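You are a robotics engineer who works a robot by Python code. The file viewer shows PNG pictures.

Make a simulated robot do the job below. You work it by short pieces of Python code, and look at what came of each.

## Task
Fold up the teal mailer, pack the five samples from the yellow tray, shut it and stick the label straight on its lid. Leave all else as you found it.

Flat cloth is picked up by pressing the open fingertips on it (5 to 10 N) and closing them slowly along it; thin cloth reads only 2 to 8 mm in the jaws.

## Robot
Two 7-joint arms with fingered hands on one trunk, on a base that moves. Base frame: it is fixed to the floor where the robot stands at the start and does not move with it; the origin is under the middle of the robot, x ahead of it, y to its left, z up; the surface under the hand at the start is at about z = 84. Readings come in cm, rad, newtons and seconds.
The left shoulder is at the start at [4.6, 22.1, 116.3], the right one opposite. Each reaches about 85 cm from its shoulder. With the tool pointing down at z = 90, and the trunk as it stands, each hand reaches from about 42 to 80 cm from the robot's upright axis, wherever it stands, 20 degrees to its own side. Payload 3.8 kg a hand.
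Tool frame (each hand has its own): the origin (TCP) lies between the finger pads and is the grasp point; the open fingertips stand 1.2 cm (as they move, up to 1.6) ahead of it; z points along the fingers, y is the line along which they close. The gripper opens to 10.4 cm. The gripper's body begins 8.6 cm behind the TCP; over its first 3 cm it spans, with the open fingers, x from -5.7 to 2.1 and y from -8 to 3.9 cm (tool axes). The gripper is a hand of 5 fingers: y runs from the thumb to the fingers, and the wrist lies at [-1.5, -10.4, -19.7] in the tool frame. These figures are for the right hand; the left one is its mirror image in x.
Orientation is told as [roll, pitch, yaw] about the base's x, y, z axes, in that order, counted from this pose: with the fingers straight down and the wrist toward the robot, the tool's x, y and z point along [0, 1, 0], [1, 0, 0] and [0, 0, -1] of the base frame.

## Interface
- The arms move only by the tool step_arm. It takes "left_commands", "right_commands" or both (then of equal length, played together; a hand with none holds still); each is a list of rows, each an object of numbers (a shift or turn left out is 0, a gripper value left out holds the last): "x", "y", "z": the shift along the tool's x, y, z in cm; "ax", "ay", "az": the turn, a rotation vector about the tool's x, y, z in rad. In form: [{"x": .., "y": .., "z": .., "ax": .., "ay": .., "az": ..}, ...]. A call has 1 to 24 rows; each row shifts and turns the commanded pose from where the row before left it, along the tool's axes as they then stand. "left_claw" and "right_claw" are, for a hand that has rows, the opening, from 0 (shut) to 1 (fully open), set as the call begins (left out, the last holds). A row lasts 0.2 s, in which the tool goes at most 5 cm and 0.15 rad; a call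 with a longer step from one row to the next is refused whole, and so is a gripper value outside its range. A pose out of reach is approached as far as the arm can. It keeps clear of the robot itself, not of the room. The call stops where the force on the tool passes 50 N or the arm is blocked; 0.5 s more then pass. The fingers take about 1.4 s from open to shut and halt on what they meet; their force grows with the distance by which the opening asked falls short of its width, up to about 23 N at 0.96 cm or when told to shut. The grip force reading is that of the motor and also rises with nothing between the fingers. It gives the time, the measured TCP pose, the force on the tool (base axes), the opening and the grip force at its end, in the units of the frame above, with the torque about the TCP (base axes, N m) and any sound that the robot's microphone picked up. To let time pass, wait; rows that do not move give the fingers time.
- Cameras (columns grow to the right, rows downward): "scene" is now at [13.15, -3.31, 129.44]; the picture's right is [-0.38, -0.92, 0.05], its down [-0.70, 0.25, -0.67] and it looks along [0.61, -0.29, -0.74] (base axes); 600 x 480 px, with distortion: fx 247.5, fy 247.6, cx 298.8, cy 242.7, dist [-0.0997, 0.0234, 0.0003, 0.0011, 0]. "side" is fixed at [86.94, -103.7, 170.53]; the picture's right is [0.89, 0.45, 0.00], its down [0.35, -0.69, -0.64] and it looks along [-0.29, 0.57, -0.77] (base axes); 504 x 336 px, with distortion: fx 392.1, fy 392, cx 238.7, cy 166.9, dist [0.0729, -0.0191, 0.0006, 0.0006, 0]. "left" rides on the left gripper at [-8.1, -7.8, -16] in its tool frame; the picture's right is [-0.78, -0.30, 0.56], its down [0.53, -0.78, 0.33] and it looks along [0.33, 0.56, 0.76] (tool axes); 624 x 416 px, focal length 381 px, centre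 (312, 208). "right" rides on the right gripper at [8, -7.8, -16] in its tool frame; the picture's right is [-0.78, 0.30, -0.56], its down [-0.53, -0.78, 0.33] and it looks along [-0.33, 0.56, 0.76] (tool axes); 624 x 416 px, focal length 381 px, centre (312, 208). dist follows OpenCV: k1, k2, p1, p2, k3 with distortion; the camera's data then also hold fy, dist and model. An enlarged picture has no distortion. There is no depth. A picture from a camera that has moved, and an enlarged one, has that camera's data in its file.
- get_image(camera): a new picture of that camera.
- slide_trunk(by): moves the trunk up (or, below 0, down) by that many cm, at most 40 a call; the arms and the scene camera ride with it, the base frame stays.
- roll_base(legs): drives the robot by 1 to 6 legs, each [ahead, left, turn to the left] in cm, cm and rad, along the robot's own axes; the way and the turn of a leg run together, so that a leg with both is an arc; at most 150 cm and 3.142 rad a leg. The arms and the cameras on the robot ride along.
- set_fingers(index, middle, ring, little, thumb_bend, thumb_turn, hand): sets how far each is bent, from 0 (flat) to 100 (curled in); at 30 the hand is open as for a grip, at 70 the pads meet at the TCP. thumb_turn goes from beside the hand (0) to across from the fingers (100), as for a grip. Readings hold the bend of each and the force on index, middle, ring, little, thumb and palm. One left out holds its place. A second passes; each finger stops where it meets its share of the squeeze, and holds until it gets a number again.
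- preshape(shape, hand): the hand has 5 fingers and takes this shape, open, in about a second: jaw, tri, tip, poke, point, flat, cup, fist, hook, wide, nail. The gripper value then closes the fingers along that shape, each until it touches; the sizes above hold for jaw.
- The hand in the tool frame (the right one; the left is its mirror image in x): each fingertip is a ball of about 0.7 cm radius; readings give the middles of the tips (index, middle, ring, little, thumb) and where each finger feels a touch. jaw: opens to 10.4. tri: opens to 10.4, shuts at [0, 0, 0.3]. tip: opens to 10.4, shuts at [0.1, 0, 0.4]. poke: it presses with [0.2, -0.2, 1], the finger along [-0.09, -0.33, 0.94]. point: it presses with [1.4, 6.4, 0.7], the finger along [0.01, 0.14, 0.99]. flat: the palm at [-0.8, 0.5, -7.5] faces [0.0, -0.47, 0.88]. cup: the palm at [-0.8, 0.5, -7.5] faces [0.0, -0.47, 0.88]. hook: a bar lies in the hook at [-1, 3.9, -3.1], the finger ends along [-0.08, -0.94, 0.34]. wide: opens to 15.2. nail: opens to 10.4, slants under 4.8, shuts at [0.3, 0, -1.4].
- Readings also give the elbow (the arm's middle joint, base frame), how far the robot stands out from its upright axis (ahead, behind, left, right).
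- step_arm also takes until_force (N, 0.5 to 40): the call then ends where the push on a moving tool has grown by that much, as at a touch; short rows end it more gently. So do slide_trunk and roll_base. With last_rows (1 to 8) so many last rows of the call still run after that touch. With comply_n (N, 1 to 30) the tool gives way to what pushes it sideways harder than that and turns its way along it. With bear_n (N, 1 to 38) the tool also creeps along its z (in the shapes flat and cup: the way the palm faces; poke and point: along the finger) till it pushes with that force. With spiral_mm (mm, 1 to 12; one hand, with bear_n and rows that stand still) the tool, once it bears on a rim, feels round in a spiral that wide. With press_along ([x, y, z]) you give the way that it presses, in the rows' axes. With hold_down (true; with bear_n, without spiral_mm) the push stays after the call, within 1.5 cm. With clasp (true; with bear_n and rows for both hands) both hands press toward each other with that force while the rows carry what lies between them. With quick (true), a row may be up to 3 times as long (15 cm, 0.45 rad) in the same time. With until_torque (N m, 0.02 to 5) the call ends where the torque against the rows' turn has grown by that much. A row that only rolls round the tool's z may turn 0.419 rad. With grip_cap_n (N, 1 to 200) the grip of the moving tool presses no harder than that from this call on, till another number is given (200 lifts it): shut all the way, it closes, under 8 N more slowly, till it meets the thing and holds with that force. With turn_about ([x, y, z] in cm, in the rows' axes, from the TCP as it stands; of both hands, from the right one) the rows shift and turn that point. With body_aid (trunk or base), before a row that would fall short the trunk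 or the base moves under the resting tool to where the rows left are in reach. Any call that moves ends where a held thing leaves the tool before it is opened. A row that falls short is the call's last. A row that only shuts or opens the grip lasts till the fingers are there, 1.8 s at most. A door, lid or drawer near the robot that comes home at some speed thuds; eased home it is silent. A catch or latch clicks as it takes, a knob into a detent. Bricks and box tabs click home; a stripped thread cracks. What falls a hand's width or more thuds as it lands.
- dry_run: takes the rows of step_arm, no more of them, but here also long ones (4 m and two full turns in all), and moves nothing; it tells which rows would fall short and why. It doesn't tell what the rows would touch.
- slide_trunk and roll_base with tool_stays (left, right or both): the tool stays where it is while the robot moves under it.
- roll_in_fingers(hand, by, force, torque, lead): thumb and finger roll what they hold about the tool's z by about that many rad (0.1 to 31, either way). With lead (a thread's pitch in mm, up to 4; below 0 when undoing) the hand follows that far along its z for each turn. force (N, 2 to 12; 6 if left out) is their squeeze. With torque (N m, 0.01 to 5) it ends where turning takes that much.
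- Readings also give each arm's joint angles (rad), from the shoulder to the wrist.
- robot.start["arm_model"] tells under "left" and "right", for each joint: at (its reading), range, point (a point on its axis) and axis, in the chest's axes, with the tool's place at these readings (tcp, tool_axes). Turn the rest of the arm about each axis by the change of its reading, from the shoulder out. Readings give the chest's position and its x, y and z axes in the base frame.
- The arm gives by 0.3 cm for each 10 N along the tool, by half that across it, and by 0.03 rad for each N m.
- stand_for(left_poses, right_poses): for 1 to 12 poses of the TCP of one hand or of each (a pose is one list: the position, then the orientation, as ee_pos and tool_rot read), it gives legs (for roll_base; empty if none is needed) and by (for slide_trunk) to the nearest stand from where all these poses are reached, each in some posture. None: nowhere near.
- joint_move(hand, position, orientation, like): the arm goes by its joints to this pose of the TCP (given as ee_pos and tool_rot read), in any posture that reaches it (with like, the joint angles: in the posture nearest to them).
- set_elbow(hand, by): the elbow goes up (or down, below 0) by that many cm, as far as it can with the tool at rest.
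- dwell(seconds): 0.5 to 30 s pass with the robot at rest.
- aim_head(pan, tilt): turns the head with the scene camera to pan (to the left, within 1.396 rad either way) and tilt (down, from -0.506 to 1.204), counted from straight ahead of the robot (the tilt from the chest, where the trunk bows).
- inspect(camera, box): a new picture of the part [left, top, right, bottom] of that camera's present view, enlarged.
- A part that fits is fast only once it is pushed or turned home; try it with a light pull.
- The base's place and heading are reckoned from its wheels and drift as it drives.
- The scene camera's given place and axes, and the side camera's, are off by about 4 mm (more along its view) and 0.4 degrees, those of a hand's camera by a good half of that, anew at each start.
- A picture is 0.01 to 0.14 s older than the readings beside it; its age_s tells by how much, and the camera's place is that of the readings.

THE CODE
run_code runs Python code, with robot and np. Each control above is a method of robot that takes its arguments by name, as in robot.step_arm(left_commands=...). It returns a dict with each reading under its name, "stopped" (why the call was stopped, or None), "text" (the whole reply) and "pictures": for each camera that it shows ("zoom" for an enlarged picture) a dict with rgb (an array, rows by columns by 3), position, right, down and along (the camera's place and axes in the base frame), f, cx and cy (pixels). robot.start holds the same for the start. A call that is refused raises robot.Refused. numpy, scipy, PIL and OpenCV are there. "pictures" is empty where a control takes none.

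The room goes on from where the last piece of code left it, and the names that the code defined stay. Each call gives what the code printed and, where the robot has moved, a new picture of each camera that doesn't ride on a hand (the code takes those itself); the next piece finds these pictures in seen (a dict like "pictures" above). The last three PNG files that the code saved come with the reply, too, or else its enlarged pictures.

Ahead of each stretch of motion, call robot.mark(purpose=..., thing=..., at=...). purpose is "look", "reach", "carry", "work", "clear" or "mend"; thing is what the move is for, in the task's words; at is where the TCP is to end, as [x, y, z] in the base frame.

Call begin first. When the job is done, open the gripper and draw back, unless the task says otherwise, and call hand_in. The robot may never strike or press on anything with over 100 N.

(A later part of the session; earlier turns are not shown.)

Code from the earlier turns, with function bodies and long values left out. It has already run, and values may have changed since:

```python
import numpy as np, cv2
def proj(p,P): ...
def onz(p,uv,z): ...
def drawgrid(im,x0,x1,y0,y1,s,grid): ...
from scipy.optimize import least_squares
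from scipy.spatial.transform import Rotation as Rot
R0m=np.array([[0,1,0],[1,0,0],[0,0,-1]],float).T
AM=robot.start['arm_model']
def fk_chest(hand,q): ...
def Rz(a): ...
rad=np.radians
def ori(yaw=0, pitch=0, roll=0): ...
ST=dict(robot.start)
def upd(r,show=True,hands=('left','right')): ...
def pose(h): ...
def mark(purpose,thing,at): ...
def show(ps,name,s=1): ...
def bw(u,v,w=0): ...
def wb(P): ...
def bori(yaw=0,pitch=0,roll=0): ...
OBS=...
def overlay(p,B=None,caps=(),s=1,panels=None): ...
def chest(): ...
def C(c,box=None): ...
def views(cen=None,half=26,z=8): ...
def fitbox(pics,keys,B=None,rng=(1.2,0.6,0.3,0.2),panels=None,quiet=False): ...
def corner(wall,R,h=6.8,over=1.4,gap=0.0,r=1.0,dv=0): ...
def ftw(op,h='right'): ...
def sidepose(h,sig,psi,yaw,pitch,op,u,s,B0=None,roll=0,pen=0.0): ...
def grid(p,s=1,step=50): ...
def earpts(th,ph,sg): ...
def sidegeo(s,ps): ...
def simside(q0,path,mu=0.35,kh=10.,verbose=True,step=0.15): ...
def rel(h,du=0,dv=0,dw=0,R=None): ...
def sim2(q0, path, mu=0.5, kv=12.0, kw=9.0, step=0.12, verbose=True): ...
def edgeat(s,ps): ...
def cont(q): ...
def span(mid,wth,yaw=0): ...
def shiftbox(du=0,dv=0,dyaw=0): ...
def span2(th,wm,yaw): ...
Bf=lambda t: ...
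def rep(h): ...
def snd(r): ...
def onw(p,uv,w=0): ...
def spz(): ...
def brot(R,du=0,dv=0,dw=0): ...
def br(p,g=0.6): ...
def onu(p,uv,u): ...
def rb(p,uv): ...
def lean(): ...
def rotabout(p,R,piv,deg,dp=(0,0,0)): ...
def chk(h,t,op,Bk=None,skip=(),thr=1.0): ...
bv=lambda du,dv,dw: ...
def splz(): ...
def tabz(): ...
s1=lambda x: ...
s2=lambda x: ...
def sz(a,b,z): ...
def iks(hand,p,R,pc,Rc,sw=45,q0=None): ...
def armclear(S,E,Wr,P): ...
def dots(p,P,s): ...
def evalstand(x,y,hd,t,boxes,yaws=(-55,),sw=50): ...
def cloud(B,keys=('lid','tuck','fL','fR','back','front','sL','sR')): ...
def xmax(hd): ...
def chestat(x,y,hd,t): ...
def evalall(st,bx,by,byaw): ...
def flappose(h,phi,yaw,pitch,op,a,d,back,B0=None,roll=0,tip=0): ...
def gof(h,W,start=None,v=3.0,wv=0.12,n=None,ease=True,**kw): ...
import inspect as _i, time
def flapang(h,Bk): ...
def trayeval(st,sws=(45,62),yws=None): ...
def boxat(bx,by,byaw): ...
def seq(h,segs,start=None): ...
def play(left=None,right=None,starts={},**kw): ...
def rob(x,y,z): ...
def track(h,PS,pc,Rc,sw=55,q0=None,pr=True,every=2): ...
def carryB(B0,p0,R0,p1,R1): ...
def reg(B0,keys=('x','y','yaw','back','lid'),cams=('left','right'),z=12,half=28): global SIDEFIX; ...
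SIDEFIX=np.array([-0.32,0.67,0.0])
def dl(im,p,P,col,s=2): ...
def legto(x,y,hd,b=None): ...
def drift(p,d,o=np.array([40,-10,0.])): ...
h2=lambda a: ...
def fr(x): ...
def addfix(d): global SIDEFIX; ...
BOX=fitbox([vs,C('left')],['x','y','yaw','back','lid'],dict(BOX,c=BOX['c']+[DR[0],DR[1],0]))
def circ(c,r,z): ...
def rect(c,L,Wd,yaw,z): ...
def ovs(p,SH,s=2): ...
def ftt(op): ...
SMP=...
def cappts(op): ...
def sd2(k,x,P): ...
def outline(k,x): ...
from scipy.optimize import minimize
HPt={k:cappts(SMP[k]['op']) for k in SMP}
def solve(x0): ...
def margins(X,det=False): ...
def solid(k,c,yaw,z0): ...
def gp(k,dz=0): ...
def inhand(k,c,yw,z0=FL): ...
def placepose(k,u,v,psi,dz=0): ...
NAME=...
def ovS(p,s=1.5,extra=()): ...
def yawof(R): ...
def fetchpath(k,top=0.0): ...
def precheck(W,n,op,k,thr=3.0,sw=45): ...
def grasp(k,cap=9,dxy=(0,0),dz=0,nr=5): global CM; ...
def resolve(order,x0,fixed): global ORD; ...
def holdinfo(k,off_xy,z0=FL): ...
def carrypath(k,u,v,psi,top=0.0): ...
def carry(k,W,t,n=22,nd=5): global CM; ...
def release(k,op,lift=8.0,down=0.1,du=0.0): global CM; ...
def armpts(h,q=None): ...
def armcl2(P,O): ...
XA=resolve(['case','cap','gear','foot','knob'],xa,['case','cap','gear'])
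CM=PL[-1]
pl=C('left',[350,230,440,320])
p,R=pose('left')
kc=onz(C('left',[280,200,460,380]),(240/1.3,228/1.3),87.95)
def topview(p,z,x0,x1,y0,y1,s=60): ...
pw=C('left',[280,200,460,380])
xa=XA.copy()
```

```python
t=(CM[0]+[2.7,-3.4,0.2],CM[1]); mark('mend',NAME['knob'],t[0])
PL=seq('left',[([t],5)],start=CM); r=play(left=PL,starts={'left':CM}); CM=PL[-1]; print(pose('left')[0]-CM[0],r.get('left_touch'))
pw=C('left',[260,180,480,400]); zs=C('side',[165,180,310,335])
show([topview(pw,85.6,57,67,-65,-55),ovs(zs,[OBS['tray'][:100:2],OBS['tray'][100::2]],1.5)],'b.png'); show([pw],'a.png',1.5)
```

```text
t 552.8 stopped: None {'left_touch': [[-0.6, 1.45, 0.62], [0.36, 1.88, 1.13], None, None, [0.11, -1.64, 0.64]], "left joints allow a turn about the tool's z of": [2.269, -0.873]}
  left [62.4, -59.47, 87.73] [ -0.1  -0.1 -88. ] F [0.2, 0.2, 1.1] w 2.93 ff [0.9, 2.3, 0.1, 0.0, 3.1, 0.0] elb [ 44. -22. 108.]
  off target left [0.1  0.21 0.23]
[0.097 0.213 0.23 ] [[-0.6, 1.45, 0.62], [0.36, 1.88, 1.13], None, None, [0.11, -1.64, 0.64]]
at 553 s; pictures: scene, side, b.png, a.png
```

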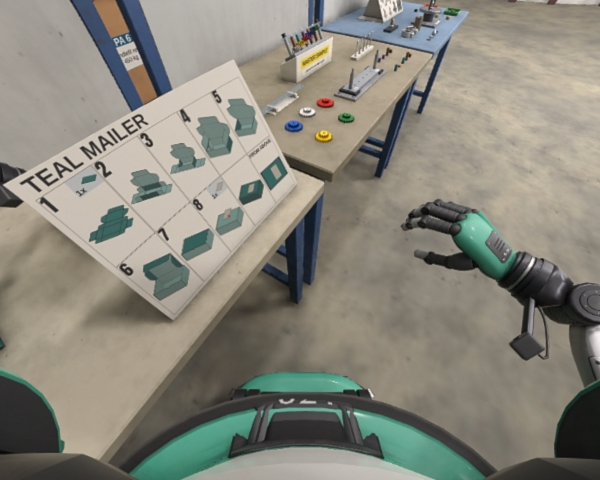

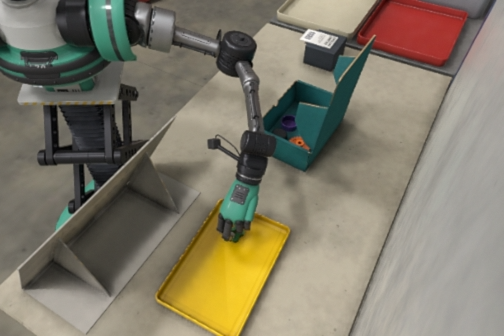

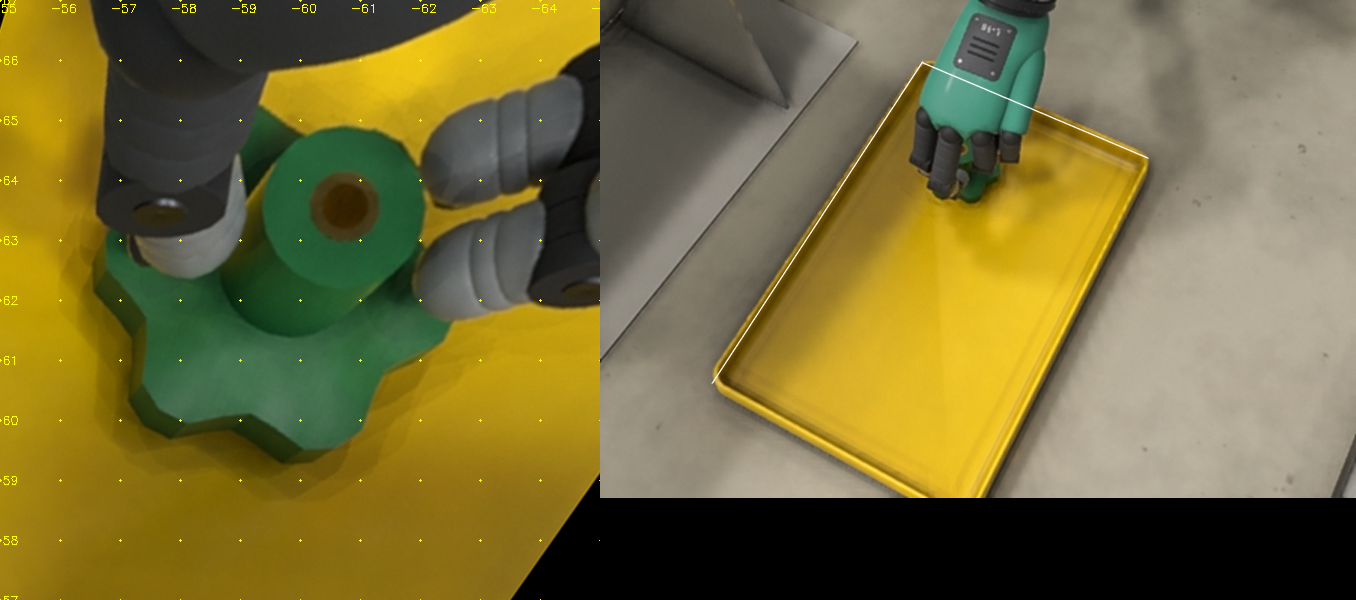

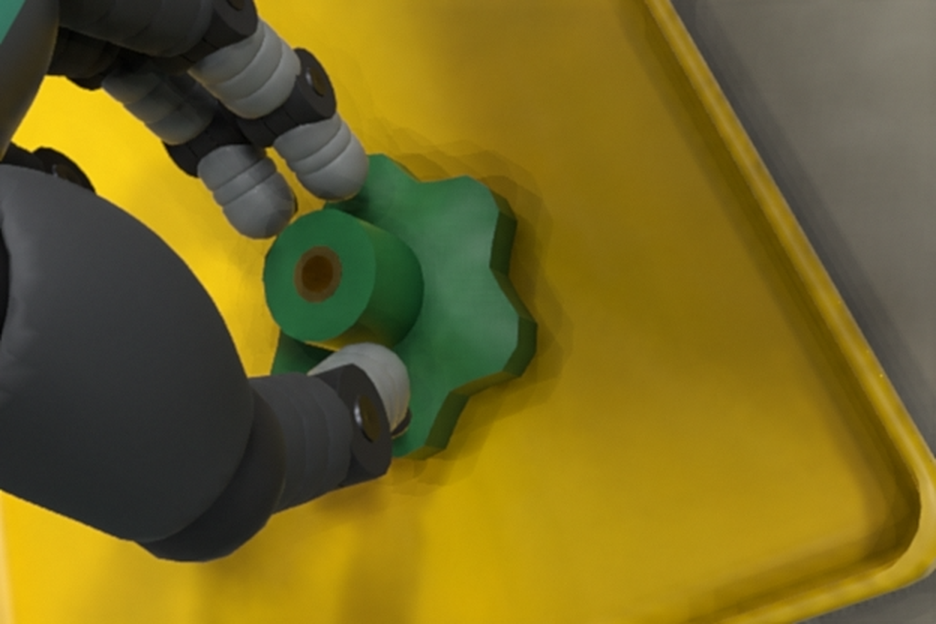

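```python
kc=onz(pw,(317/1.5,273/1.5),87.95); print(kc)
SMP['knob'].update(c=kc[:2],yaw=-70,gz=1.2); g=gp('knob'); g=(g[0]-[0.08,0.12,0.02],g[1])
PL=seq('left',[(None,1),([(np.r_[g[0][:2],87.4],ori(-74,0)),g],5)],start=CM); mark('mend',NAME['knob'],g[0])
r=play(left=PL,starts={'left':CM},left_claw=7.0/10.4); CM=PL[-1]; print(pose('left')[0],r.get('left_touch'))
show([ovS(C('left',[260,160,500,400]),1.3)],'a.png')
```

```text
[ 62.335 -59.612  87.95 ]
t 555.8 stopped: None {"left joints allow a turn about the tool's z of": [2.618, -3.142]}
  left [62.13, -59.74, 85.89] [ -0.2   0.1 -70.1] F [0.1, 0.3, 1.0] w 6.73 ff [0.0, 0.0, 0.0, 0.0, 0.1, 0.0] elb [ 44. -21. 109.]
[ 62.13 -59.74  85.89] None
at 556 s; pictures: scene, side, a.png
```

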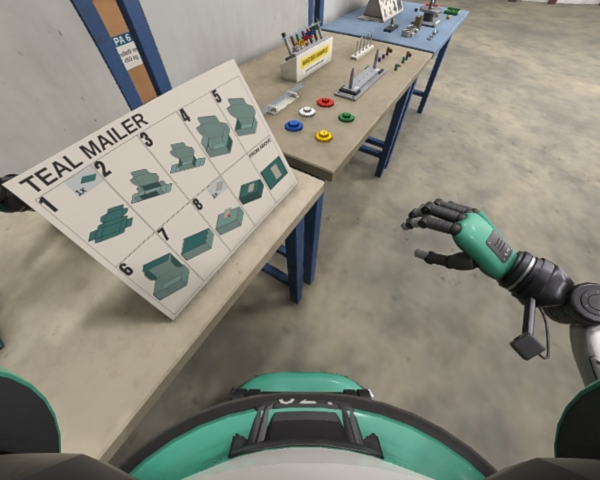

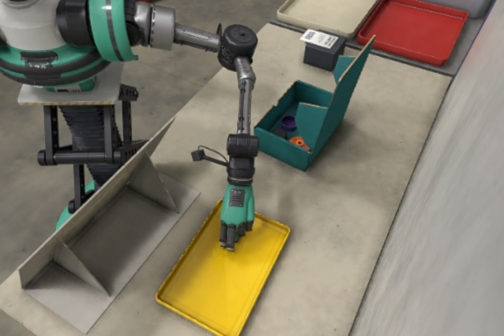

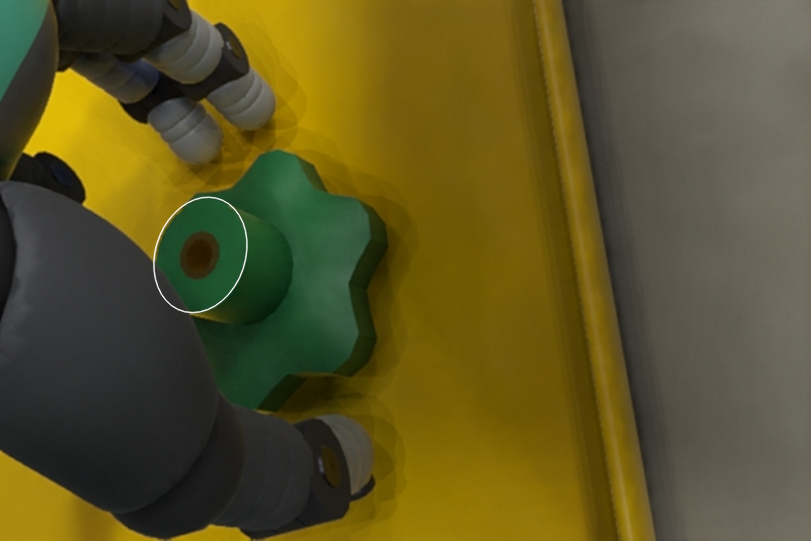

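```python
t=(CM[0]+[0.12,0.05,-0.12],CM[1]); PL=seq('left',[([t],1,False),(None,5)],start=CM)
r=play(left=PL,starts={'left':CM},left_claw=0.0,grip_cap_n=8); CM=PL[-1]; print(ST['left_grasp_force'],ST['left_fingertips'],r.get('left_touch'))
pw=C('left',[260,160,500,400]); show([ovS(pw,1.3)],'a.png')
```

```text
t 557.4 stopped: None {'left_mean force': [-0.11, -0.09, 0.37], 'left_touch': [[-0.91, 2.5, 0.44], [0.76, 2.75, 0.26], None, None, [0.12, -2.62, 0.53]], 'right_mean force': [-0.09, -0.07, -0.05], "left joints allow a turn about the tool's z of": [2.094, -3.142]}
  left [62.21, -59.72, 85.97] [ -0.2   0.1 -70.1] F [0.0, 0.3, 1.0] w 4.82 ff [4.0, 3.8, 0.0, 0.0, 7.4, 0.1] elb [ 44. -21. 109.]
  off target left [-0.17 -0.04  0.31]
8.0 [[-0.89, 3.05, 0.42], [0.82, 3.21, 0.37], [2.5, -0.62, -6.18], [3.57, -0.7, -6.69], [0.02, -3.15, 0.36]] [[-0.91, 2.5, 0.44], [0.76, 2.75, 0.26], None, None, [0.12, -2.62, 0.53]]
at 557 s; pictures: scene, side, a.png
```

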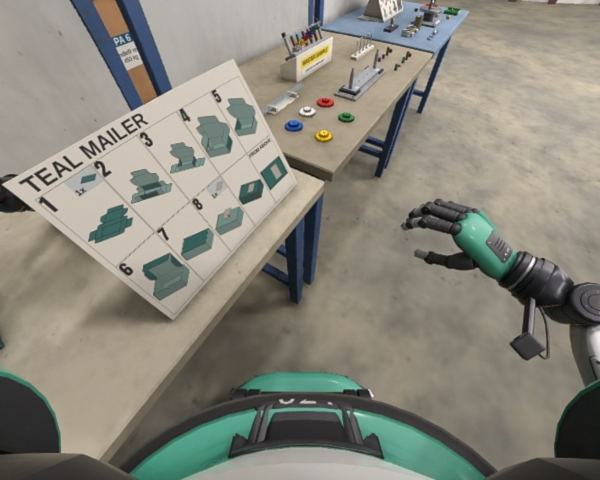

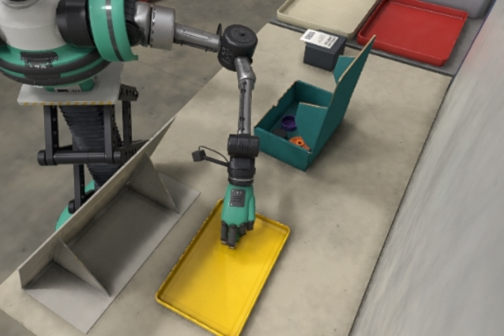

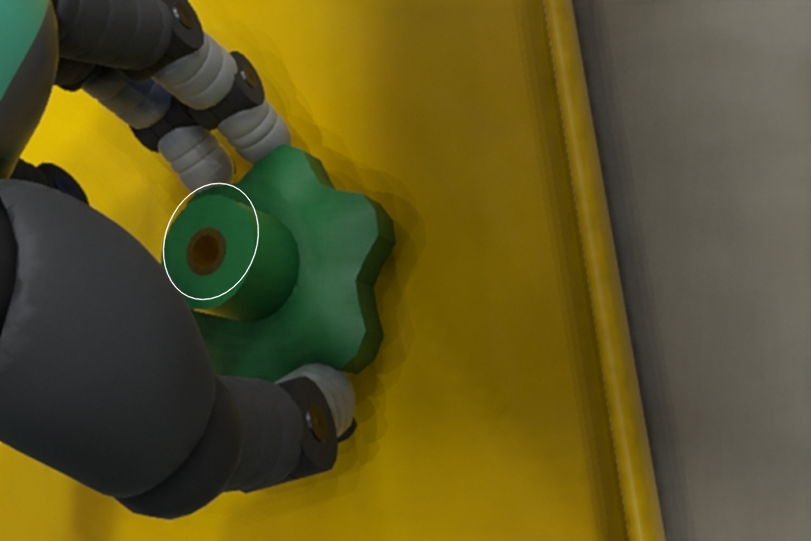

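```python
kc=onz(pw,(206/1.3,252/1.3),87.95); p,R=pose('left'); o=R.T@(kc-p); print(o); holdinfo('knob',(o[0],0.0))
t=placepose('knob',2.1,3.1,-50,1.55); p,R=CM
W=[(p+[0,0.2,3.5],R),(np.array([61.5,-46,95.5]),ori(-67,0)),(bw(-6.5,-12.5,12.4),ori(-62,0)),(bw(-1.2,-0.3,12.2),ori(-57,0)),(t[0]+[0,0,6],t[1]),(t[0]+[0,0,2.0],t[1])]
PL=precheck(W+[t],21,4.9,'knob',thr=4,sw=45)
PL=seq('left',[(W,20)],start=CM); mark('carry',NAME['knob'],t[0]); r=play(left=PL,starts={'left':CM}); CM=PL[-1]; e=pose('left')[0]-CM[0]; print(e)
show([ovS(C('left'),1.3),ovS(views(cen=BOX['c']+[0,0,6],half=16)[0],1.3)],'a.png')
```

```text
[ 0.293 -0.278 -1.981]
{'tray': (3.0, 'thc', 0), 'arm-card': (9.7, 1), 'arm-box': (1.2, 20), 'card': (3.1, 'cam', 3), 'pR': (2.8, 'thc', 10), 'sR': (2.9, 'thc', 10), 'iR': (2.9, 'thc', 10), 'fR': (3.2, 'palm3', 10), 'efR': (3.2, 'thc', 10), 'front': (3.2, 'thc', 11), 'fL': (0.8, 'flange', 20), 'lid': (1.4, 'f3a', 20), 'back': (1.4, 'f3a', 20), 'case': (0.2, 'f1c', 20), 'gear': (1.8, 'f0c', 20), 'cap': (2.4, 'thc', 20)}
every row is in reach
t 562.0 stopped: None {'left_touch': [[-0.9, 2.55, 0.36], [0.77, 2.7, 0.33], None, None, [0.07, -2.67, 0.45]], "left joints allow a turn about the tool's z of": [1.396, -2.269]}
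  left [66.99, -16.46, 89.2] [ -0.1  -0.1 -56.8] F [1.0, -0.7, -0.8] w 4.74 ff [3.4, 3.6, 0.1, 0.1, 6.6, 0.0] elb [ 31. -12. 101.]
[ 0.018  0.082 -0.07 ]
at 562 s; pictures: scene, side, a.png
```

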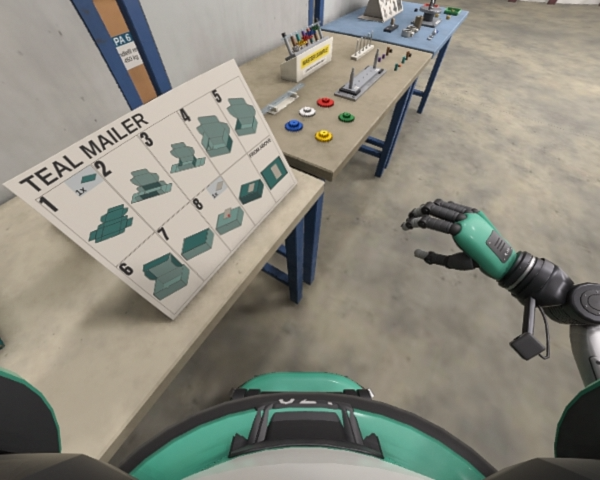

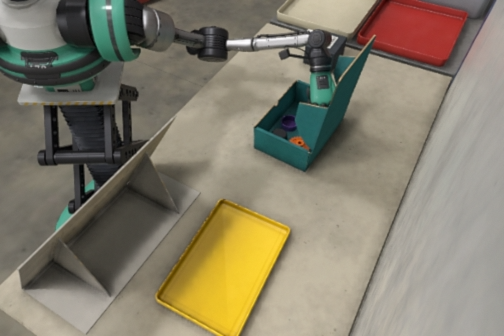

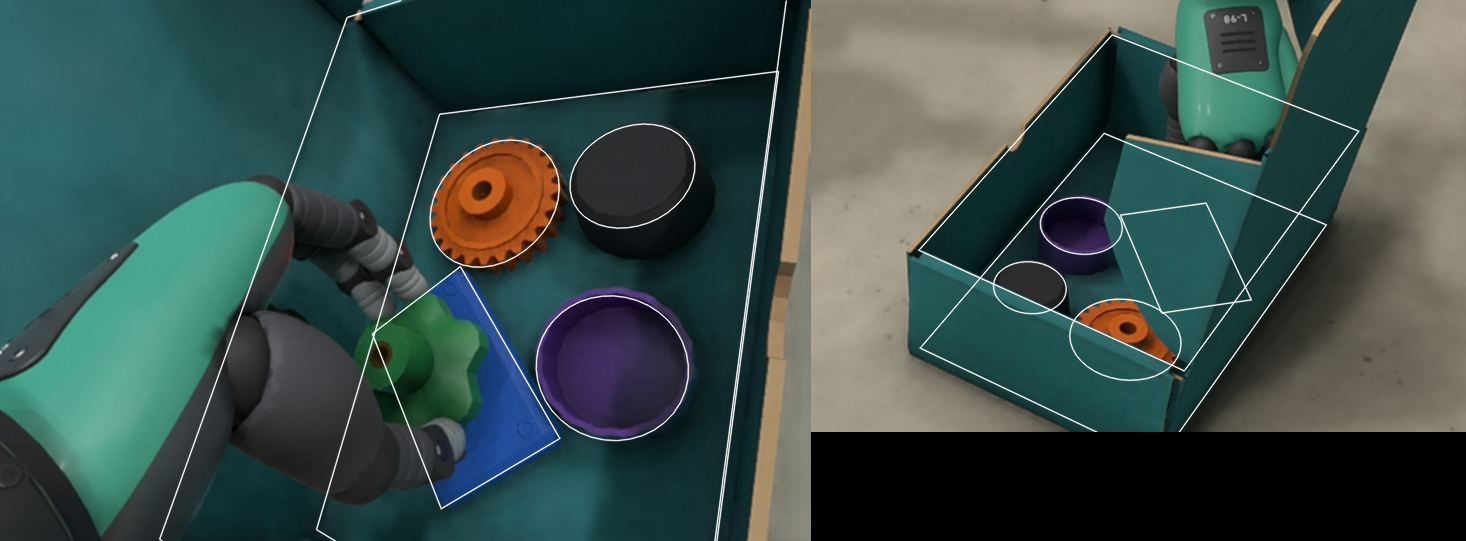

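```python
t2=(t[0]-[0,0.08,0.08],t[1]); PL=seq('left',[([t2],3)],start=CM); r=play(left=PL,starts={'left':CM}); CM=PL[-1]; print(wb(pose('left')[0]).round(2),wb(t[0]).round(2))
p,R=pose('left'); SMP['knob']['placed']=np.r_[(p+R@SMP['knob']['off'])[:2],0]
if not r['stopped'] and abs(np.array(r['left_force'])).max()<6:
    r=release('knob',6.3,lift=7.5,down=0.05,du=-1.0)
show([C('left'),views(cen=BOX['c']+[0,0,6],half=16)[0]],'a.png',1.3)
```

```text
t 563.1 stopped: None {'left_touch': [[-0.95, 2.48, 0.33], [0.72, 2.7, 0.3], None, None, [0.12, -2.68, 0.55]], "left joints allow a turn about the tool's z of": [1.222, -2.443]}
  left [67.04, -16.66, 87.3] [  0.1  -0.1 -56.8] F [0.4, 0.9, 1.8] w 4.74 ff [3.7, 3.6, 0.0, 0.0, 7.9, 0.0] elb [ 31. -12. 100.]
[1.96 2.8  2.95] [1.88 2.91 2.92]
t 565.9 stopped: None {"left joints allow a turn about the tool's z of": [1.222, -2.443]}
  left [66.11, -16.21, 94.74] [  0.1  -0.2 -56.8] F [0.1, -0.1, 0.3] w 6.28 ff [0.0, 0.0, 0.0, 0.0, 0.0, 0.0] elb [ 32. -11. 102.]
  off target left [0.13 0.3  0.05]
at 566 s; pictures: scene, side, a.png
```

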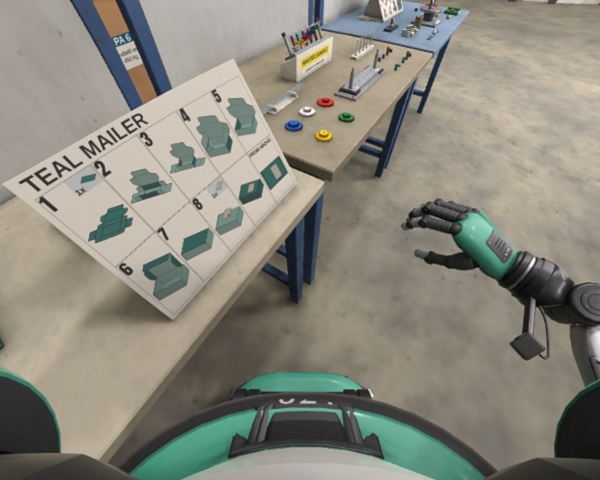

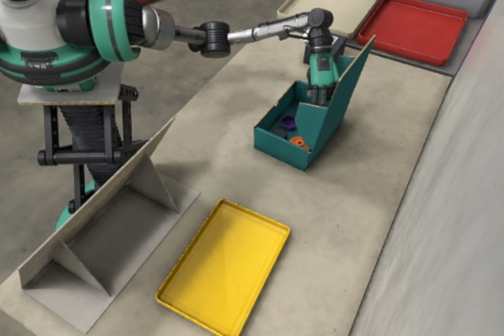

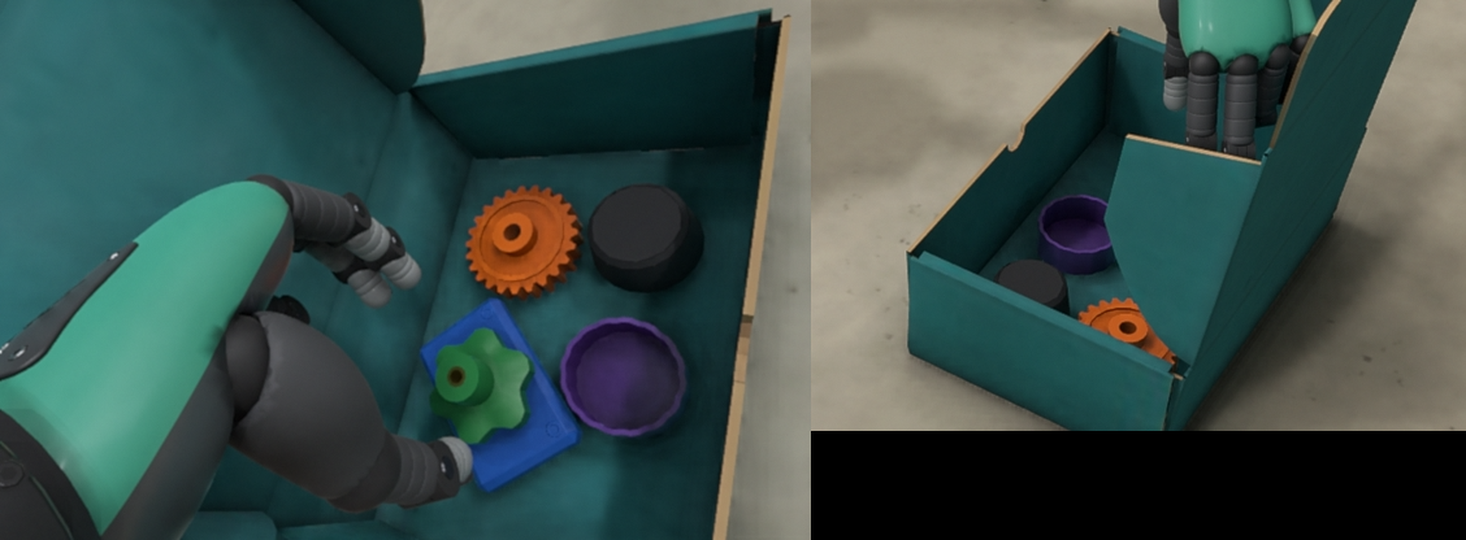

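```python
SMP['knob']['z0']=85.9
for k in('case','cap','gear','foot'): OBS[k]=solid(k,SMP[k]['placed'],SMP[k]['placed'][2],84.35)
OBS['knob']=solid('knob',SMP['knob']['placed'],0,85.9)
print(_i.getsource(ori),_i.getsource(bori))
def anchorpose(roll=30,op=6.6,ui=1.5,vi=12.75,vt=12.85,ft=None):
    ft=ftt(op) if ft is None else np.array(ft)
    def f(x):
        R=bori(x[3],x[4],roll); i=wb(x[:3]+R@ft[0]); t=wb(x[:3]+R@ft[4]); return np.r_[i-[ui,vi,8.3+0.74],t[1]-vt,t[2]-(8.3+0.82)]
    s=least_squares(f,np.r_[bw(-2,13,9.5),0,0]); return (s.x[:3],bori(s.x[3],s.x[4],roll)),s.x[3:]
for roll in(30,-30):
    tA,yp=anchorpose(roll); print(roll,yp.round(1),wb(tA[0]).round(2),'wrist',wb(tA[0]+tA[1]@[1.5,-10.4,-19.7]).round(1),'cam',wb(tA[0]+tA[1]@[-8.6,-8.8,-17.3]).round(1))
```

```text
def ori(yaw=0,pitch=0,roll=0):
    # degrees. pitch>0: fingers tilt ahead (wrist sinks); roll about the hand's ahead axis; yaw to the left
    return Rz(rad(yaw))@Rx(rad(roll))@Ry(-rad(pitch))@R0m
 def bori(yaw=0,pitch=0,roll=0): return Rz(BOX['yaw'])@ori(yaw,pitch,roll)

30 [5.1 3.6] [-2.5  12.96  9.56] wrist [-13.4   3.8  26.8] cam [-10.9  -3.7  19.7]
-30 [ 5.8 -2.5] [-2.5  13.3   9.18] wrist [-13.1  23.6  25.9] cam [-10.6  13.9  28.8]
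at 566 s; pictures: none, as the robot has not moved
```

```python
STD=(0.5,-3.5,9)
tW=(np.array([58.5,-10,101.]),ori(-48,0)); q=np.array(ST['left_joint angles']); b0=np.array(ST['robot x, y, heading'])
for x,y,hd in [(b0[0]+(STD[0]-b0[0])*s,b0[1]+(STD[1]-b0[1])*s,-61) for s in(0,.33,.66,1)]+[(STD[0],STD[1],h) for h in(-45,-28,-10,9)]:
    pc,Rc=chestat(x,y,rad(hd),0); q,e,S,E,Wr,s=iks('left',*tW,pc,Rc,55,q0=q); print(round(x,1),round(y,1),hd,'e%.1f r%.0f'%(e,np.linalg.norm(Wr-S)),q.round(2),E.round(),'disp %.1f box %.1f'%(armclear(S,E,Wr,OBS['disp']),armclear(S,E,Wr,cloud(BOX))))
pc,Rc=chestat(STD[0],STD[1],rad(STD[2]),0)
tA,_=anchorpose(-30); q,e,S,E,Wr,s=iks('left',*tA,pc,Rc,55,q0=q); print('anchor','e%.1f r%.0f'%(e,np.linalg.norm(Wr-S)),q.round(2),E.round())
for sw in(45,70):
  q=np.array([0.5,0.6,-0.5,1.5,0.5,-1.2,0.3])
  for u,w,pt in[(9,35,18),(10.6,26.5,10),(9.5,26.2,45),(9,25.3,85),(1,24,50),(-6,17,50),(-10.5,7.5,48),(-8.5,7.8,35)]:
    q,e,S,E,Wr,s=iks('right',bw(u,-3,w),bori(0,pt),pc,Rc,sw,q0=q); print(sw,u,w,pt,'e%.1f r%.0f'%(e,np.linalg.norm(Wr-S)),q.round(2),E.round(),'card %.1f'%armclear(S,E,Wr,OBS['card']))
```

```text
-2.9 -39.8 -61 e0.0 r47 [-1.1   0.51  1.8   1.64  1.75 -1.53 -0.78] [ 22.  -5. 109.] disp 27.7 box 17.3
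-1.8 -27.8 -61 e0.0 r39 [-1.03  0.51  1.71  2.    1.64 -1.44 -0.43] [ 24.   6. 107.] disp 24.2 box 17.3
-0.6 -15.8 -61 e0.0 r33 [-0.94  0.66  1.56  2.22  1.47 -1.41 -0.06] [ 30.  17. 106.] disp 18.3 box 17.3
0.5 -3.5 -61 e0.0 r31 [-0.68  0.93  1.24  2.29  1.22 -1.47  0.3 ] [ 39.  24. 105.] disp 11.0 box 17.3
0.5 -3.5 -45 e0.0 r35 [ 0.21  1.13  0.27  2.14  1.11 -1.5   0.36] [ 41.  25. 105.] disp 9.7 box 17.3
0.5 -3.5 -28 e0.0 r41 [ 0.99  0.87 -0.55  1.9   1.03 -1.49  0.32] [ 40.  25. 105.] disp 10.6 box 17.3
0.5 -3.5 -10 e0.0 r48 [ 1.26  0.44 -0.85  1.58  0.99 -1.43  0.2 ] [ 36.  23. 106.] disp 14.1 box 17.3
0.5 -3.5 9 e0.0 r55 [ 1.4  -0.04 -0.96  1.16  1.01 -1.33 -0.  ] [ 30.  20. 109.] disp 20.2 box 17.3
anchor e0.0 r55 [ 1.23  0.13 -1.01  1.18  0.9  -1.03  0.85] [ 28.  24. 104.]
45 9 35 18 e0.0 r52 [ 1.5   0.61 -0.64  1.34  0.54 -1.51  0.53] [ 35. -36. 114.] card 12.0
45 10.6 26.5 10 e0.0 r54 [ 1.41  0.58 -0.65  1.23  0.56 -1.46  0.51] [ 35. -35. 111.] card 12.1
45 9.5 26.2 45 e0.0 r44 [ 0.89  0.69 -0.45  1.76  0.   -1.05  0.81] [ 29. -39. 101.] card 9.0
45 9 25.3 85 e0.0 r47 [ 0.61  0.63 -0.47  1.63 -1.41 -0.72  1.9 ] [ 24. -38.  96.] card 10.6
45 1 24 50 e0.0 r35 [ 0.55  0.74 -0.31  2.13 -0.19 -1.1   0.9 ] [ 23. -42.  97.] card 9.8
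45 -6 17 50 e0.0 r30 [ 0.18  0.74 -0.27  2.32 -0.44 -1.08  1.05] [ 15. -43.  94.] card 13.5
45 -10.5 7.5 48 e0.0 r31 [-0.08  0.74 -0.34  2.3  -0.75 -1.    1.3 ] [ 10. -44.  94.] card 17.8
45 -8.5 7.8 35 e0.0 r31 [ 0.09  0.74 -0.29  2.29 -0.3  -1.14  1.03] [ 14. -43.  94.] card 14.8
70 9 35 18 e0.0 r52 [ 1.79  0.79 -1.16  1.34  0.86 -1.35  0.73] [ 33. -40. 120.] card 12.4
70 10.6 26.5 10 e0.0 r54 [ 1.68  0.74 -1.16  1.23  0.89 -1.3   0.69] [ 34. -39. 117.] card 11.5
70 9.5 26.2 45 e0.0 r44 [ 1.23  0.97 -0.96  1.76  0.11 -1.03  1.18] [ 29. -44. 109.] card 8.7
70 9 25.3 85 e0.0 r47 [ 0.91  0.88 -0.97  1.63 -1.16 -1.01  2.01] [ 27. -43. 103.] card 8.2
70 1 24 50 e0.0 r35 [ 0.88  1.08 -0.76  2.13 -0.11 -1.16  1.3 ] [ 24. -47. 106.] card 10.2
70 -6 17 50 e0.0 r30 [ 0.49  1.12 -0.65  2.32 -0.38 -1.23  1.43] [ 20. -49. 104.] card 12.6
70 -10.5 7.5 48 e0.0 r31 [ 0.27  1.1  -0.76  2.3  -0.67 -1.25  1.62] [ 17. -49. 102.] card 14.2
70 -8.5 7.8 35 e0.0 r31 [ 0.42  1.1  -0.7   2.29 -0.22 -1.24  1.42] [ 19. -49. 103.] card 12.9
at 566 s; pictures: none, as the robot has not moved
```

```python
W=[(bw(-1.5,4.8,13.5),ori(-54,0)),tW]
PL=precheck(W,5,6.3,'knob',thr=5,sw=55)
mark('clear',NAME['knob'],tW[0]); r=play(left=PL,starts={'left':CM}); CM=PL[-1]
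b=np.array(ST['robot x, y, heading']); d=Rz(-b[2])@np.array([STD[0]-b[0],STD[1]-b[1],0]); L=[[float(d[0]),float(d[1]),0],[0,0,float(rad(STD[2])-b[2])]]; print(L)
if not r['stopped']:
    mark('reach','teal mailer: lid',pose('left')[0])
    r=upd(robot.roll_base(legs=L,tool_stays='left')); print(ST['robot x, y, heading'],ST['left_joint angles'])
```

```text
{'fL': (2.3, 'palm3', 0), 'lid': (4.0, 'f3a', 0), 'arm-card': (27.2, 0), 'arm-box': (7.3, 0)}
every row is in reach
t 567.3 stopped: None {"left joints allow a turn about the tool's z of": [0.873, -2.094]}
  left [58.74, -9.6, 101.01] [  0.1  -0.5 -48.1] F [0.6, 0.2, -0.2] w 6.28 ff [0.1, 0.1, 0.0, 0.1, 0.0, 0.1] elb [ 26.  -8. 103.]
  off target left [0.24 0.4  0.01]
[[-30.168891071689504, 20.39564932784768, 0], [0, 0, 1.2260796326794896]]
t 582.0 stopped: None {'cut short': 'leg 2'}
  left [58.63, -9.13, 101.12] [  0.1   0.  -47.4] F [-0.6, -0.2, -0.2] w 6.28 ff [0.0, 0.1, 0.0, 0.0, 0.1, 0.0] elb [ 35.  27. 127.]
  right [31.62, -32.14, 94.05] [  0.  -47.8  31.4] F [0.7, -0.2, 0.0] w 4.54 ff [0.0, 0.0, 0.0, 0.0, 0.0, 0.0] elb [-17. -35.  93.]
[0.25, -4.24, -0.237] [-0.93, 2.449, 1.045, 1.689, 1.71, -0.745, 0.386]
at 582 s; pictures: scene, side
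```

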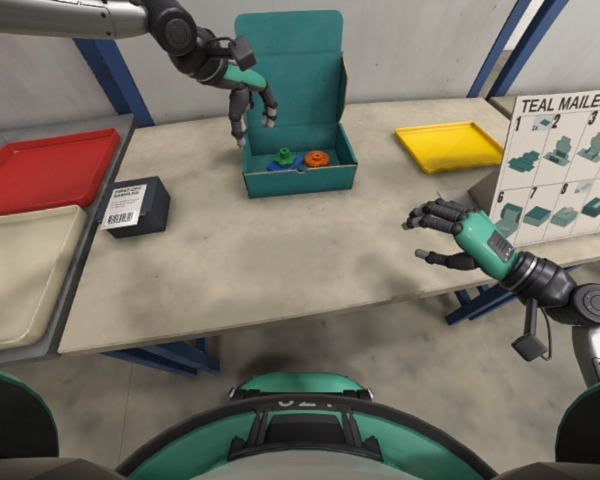

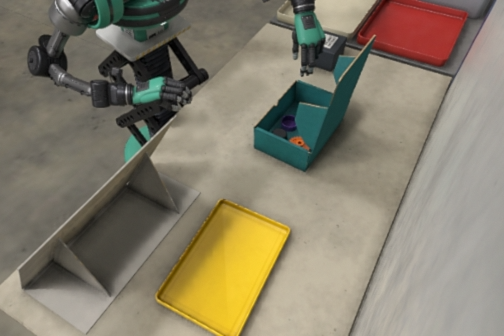

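```python
print(r['text'][:400])
qs=np.array(ST['left_joint angles']); b=np.array(ST['robot x, y, heading']); pc,Rc=chestat(b[0],b[1],rad(9),0)
def fkw(q,pc=pc,Rc=Rc,h='left'):
    a,R_,P,_=fk_chest(h,q); return pc+Rc@a,Rc@R_,pc+P@Rc.T
tE=(np.array([54,3,103.]),ori(-6,8,-22)); qe,e,S,E,Wr,s=iks('left',*tE,pc,Rc,50,q0=np.array([1.2,0.2,-1,1.2,0.9,-1,0.8])); print(qe.round(2),e)
def jpath(qs_,n=12): return np.vstack([np.linspace(a,b_,n) for a,b_ in zip(qs_[:-1],qs_[1:])])
def cost(v,det=False):
    Q=jpath([qs,v,qe]); F=[fkw(q) for q in Q]; P=np.array([f[0] for f in F]); Wr=np.array([f[2][5] for f in F])
    ang=sum(np.linalg.norm(Rot.from_matrix(a[1].T@b_[1]).as_rotvec()) for a,b_ in zip(F[:-1],F[1:]))
    L=np.linalg.norm(np.diff(P,axis=0),axis=1).sum(); Lw=np.linalg.norm(np.diff(Wr,axis=0),axis=1).sum()
    if det: return P,Wr,L,Lw,ang,np.array([f[2][3] for f in F])
    return L+0.5*Lw+10*ang+5*np.maximum(100-P[:,2],0).sum()
rg=np.array(AM['left']['range']); v0=(qs+qe)/2; v0[3]=2.2
s=minimize(cost,v0,bounds=[(a+0.15,b_-0.15) for a,b_ in rg],method='L-BFGS-B',options=dict(maxiter=60)); qv=s.x
P,Wr,L,Lw,ang,El=cost(qv,True); print(qv.round(2),round(L),round(Lw),round(np.degrees(ang)))
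for i in range(0,24,2): print(P[i].round(),Wr[i].round(),El[i].round())
print(P[-1].round())
```

```text
clock: 582.0
left_ee_pos: [58.63, -9.13, 101.12]
left_tool_rot: [0.001, 0.0, -0.828]
left_force: [-0.6, -0.2, -0.2]
left_moment: [-0.01, 0.03, 0.01]
left_gripper_width: 6.28
left_grasp_force: 0.0
left_shape: tri
left_bend: [46.0, 46.0, 95.0, 96.0, 46.0, 100.0]
left_finger forces: [0.0, 0.1, 0.0, 0.0, 0.1, 0.0]
left_fingertips: [[-0.83, 3.79, 0.42], [0.79, 3.88, 0.41], [2.51, -0.71, -5.63], [3.65, 
[ 1.06  0.45 -0.75  1.9   0.77 -1.37  0.89] 3.094382464545753e-12
[-0.02  1.97 -0.07  2.36  2.51  0.16 -0.38] 36 57 88
[ 56.  14. 101.] [ 47.  20. 121.] [ 20.  38. 127.]
[ 53.  16. 101.] [ 44.  23. 120.] [ 17.  40. 129.]
[ 51.  18. 102.] [ 40.  27. 119.] [ 13.  42. 130.]
[ 48.  19. 102.] [ 37.  29. 118.] [  9.  43. 130.]
[ 46.  19. 103.] [ 33.  31. 116.] [  6.  44. 129.]
[ 45.  19. 104.] [ 29.  31. 114.] [  3.  45. 128.]
[ 44.  19. 104.] [ 28.  31. 113.] [  2.  46. 127.]
[ 44.  19. 105.] [ 29.  34. 113.] [ -1.  47. 119.]
[ 45.  19. 103.] [ 31.  34. 112.] [  1.  47. 112.]
[ 47.  16. 101.] [ 34.  31. 112.] [  5.  45. 105.]
[ 50.  12. 100.] [ 38.  26. 113.] [ 12.  41. 102.]
[ 53.   6. 101.] [ 41.  17. 117.] [ 19.  36. 101.]
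[ 54.   3. 103.]
at 582 s; pictures: none, as the robot has not moved
```

```python
print([l for l in r['text'].split('\n') if 'short' in l])
def eul(R): return [float(a) for a in Rot.from_matrix(R@R0m.T).as_euler('xyz')]
print(eul(pose('left')[1]),ST['left_tool_rot'],eul(pose('right')[1]),ST['right_tool_rot'])
mark('reach','teal mailer: lid',[56,14,101])
r=upd(robot.roll_base(legs=[[0,0,float(rad(9)-b[2])]])); print(ST['robot x, y, heading'])
pc,Rc=chest(); qs=np.array(ST['left_joint angles']); pv,Rv,_=fkw(qv,pc,Rc); pe,Re,_=fkw(qe,pc,Rc); print(fkw(qs,pc,Rc)[0].round(1),pv.round(1),np.degrees(eul(Rv)).round(),pe.round(1))
```

```text
['cut short: leg 2']
[0.0009999999999999454, 2.220446049250313e-16, -0.8280000000000001] [0.001, 0.0, -0.828] [0.0, -0.834, 0.548] [0.0, -0.834, 0.548]
t 583.7 stopped: None {}
  left [55.87, 13.71, 101.08] [ -0.1  -0.1 -24.6] F [0.1, -0.2, 0.2] w 6.28 ff [0.0, 0.0, 0.0, 0.0, 0.0, 0.0] elb [ 20.  38. 127.]
  right [39.96, -18.05, 93.95] [  0.1 -47.8  54.1] F [1.0, 0.8, 0.0] w 4.54 ff [0.0, 0.0, 0.0, 0.0, 0.0, 0.1] elb [ -4. -40.  93.]
[0.67, -4.41, 0.161]
[ 55.9  13.6 101. ] [ 44.2  18.5 103.4] [-25. -31.  -8.] [ 54.3   2.7 102.6]
at 584 s; pictures: scene, side
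```

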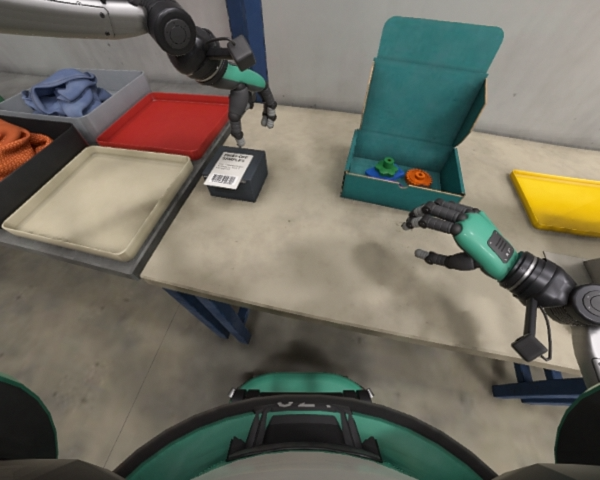

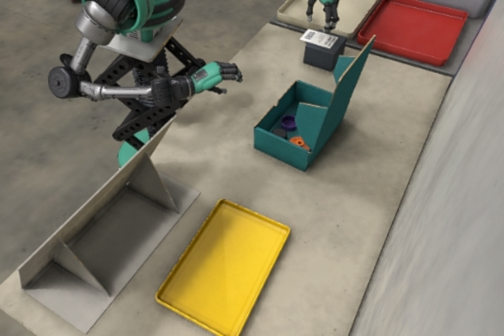

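```python
LB1=C('left'); LB2=C('scene',[190,135,290,215]); LB3=C('side',[285,15,365,80]); LB4=C('right')
show([LB1,LB4],'a.png',1.2); show([LB2,LB3],'b.png',1.3)
```

```text
at 584 s; pictures: a.png, b.png
```

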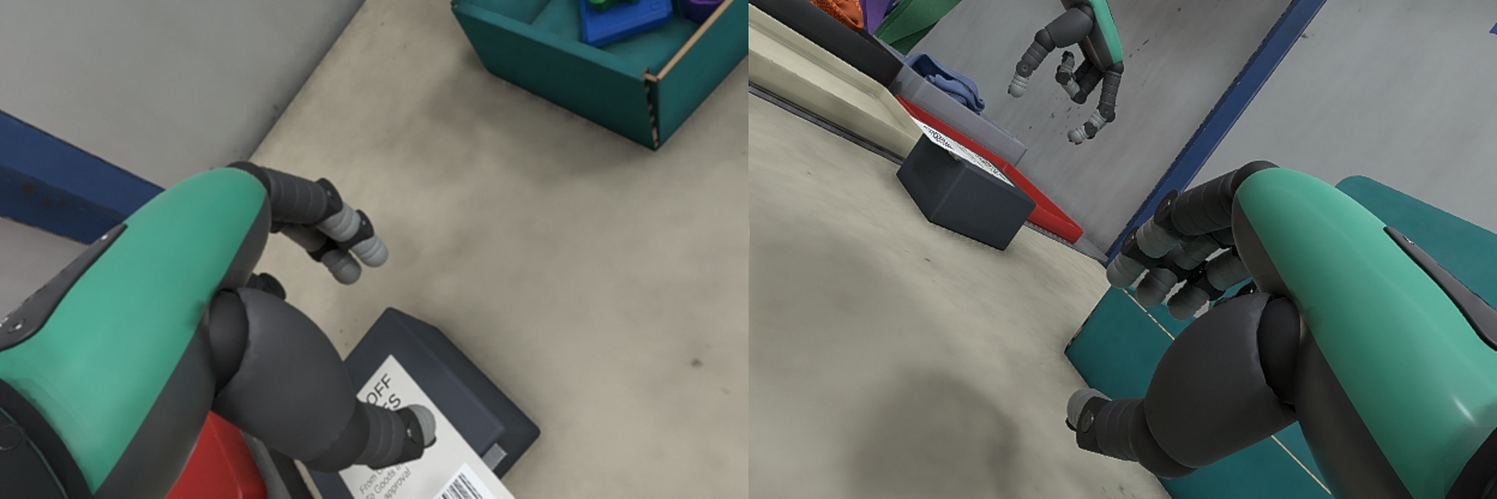

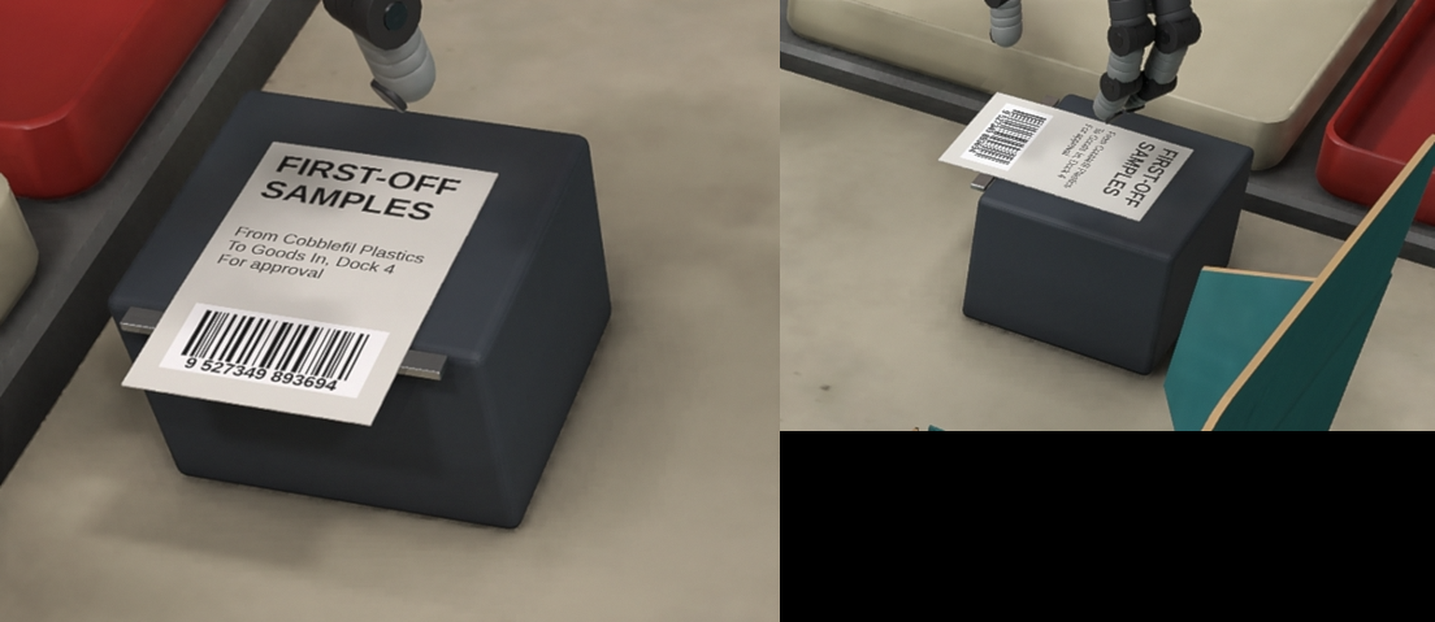

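```python
def reg2(B0,cams=('left','right'),keys=('x','y','yaw'),skeys=('x','y','yaw','back','lid'),z=12,half=26,fix=True):
    V=views(cen=B0['c']+[0,0,z],half=half); HP=[C(c) for c in cams]
    Bs_=fitbox([V[0]],list(skeys),B0); Ba=fitbox([V[1]]+HP,list(keys),Bs_)
    if fix:
        dth=Ba['yaw']-Bs_['yaw']; o=np.array([40,-10,0.]); d=Ba['c']-(o+Rz(dth)@(Bs_['c']-o)); addfix([d[0],d[1],dth]); print('sidefix',SIDEFIX)
        global OBS
        for k in OBS: OBS[k]=o+(OBS[k]-o)@Rz(dth).T+[d[0],d[1],0]
    return Ba
Bprev=dict(BOX); BOX=reg2(BOX)
V=views(cen=BOX['c']+[0,0,12],half=26); show([overlay(p,BOX) for p in V],'a.png',1); show([overlay(C('left'),BOX),overlay(C('right'),BOX)],'c.png',1)
mark('mend','left arm posture',pv)
try:
    r=upd(robot.joint_move(hand='left',position=[float(a) for a in pv],orientation=eul(Rv),like=[float(a) for a in qv]),hands=('left',)); print(ST['left_joint angles'],qv.round(2))
except robot.Refused as e: print('refused',e)
```

```text
{'x': 64.76, 'y': -19.19, 'yaw': -6.54, 'back': 87.18, 'lid': -2.95} n 322 med 0.046
{'x': 64.42, 'y': -18.77, 'yaw': -6.41} n 413 med 0.107
sidefix [-0.77   0.467  0.004]
t 586.1 stopped: None {}
  left [44.38, 18.53, 103.29] [-24.3 -30.8  -8.1] F [-0.3, 0.7, 0.6] w 6.28 ff [0.1, 0.1, 0.0, 0.1, 0.1, 0.0] elb [  2.  45. 127.]
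[-0.033, 1.99, -0.066, 2.361, 2.442, 0.176, -0.3] [-0.02  1.97 -0.07  2.36  2.51  0.16 -0.38]
at 586 s; pictures: scene, side, a.png, c.png
```

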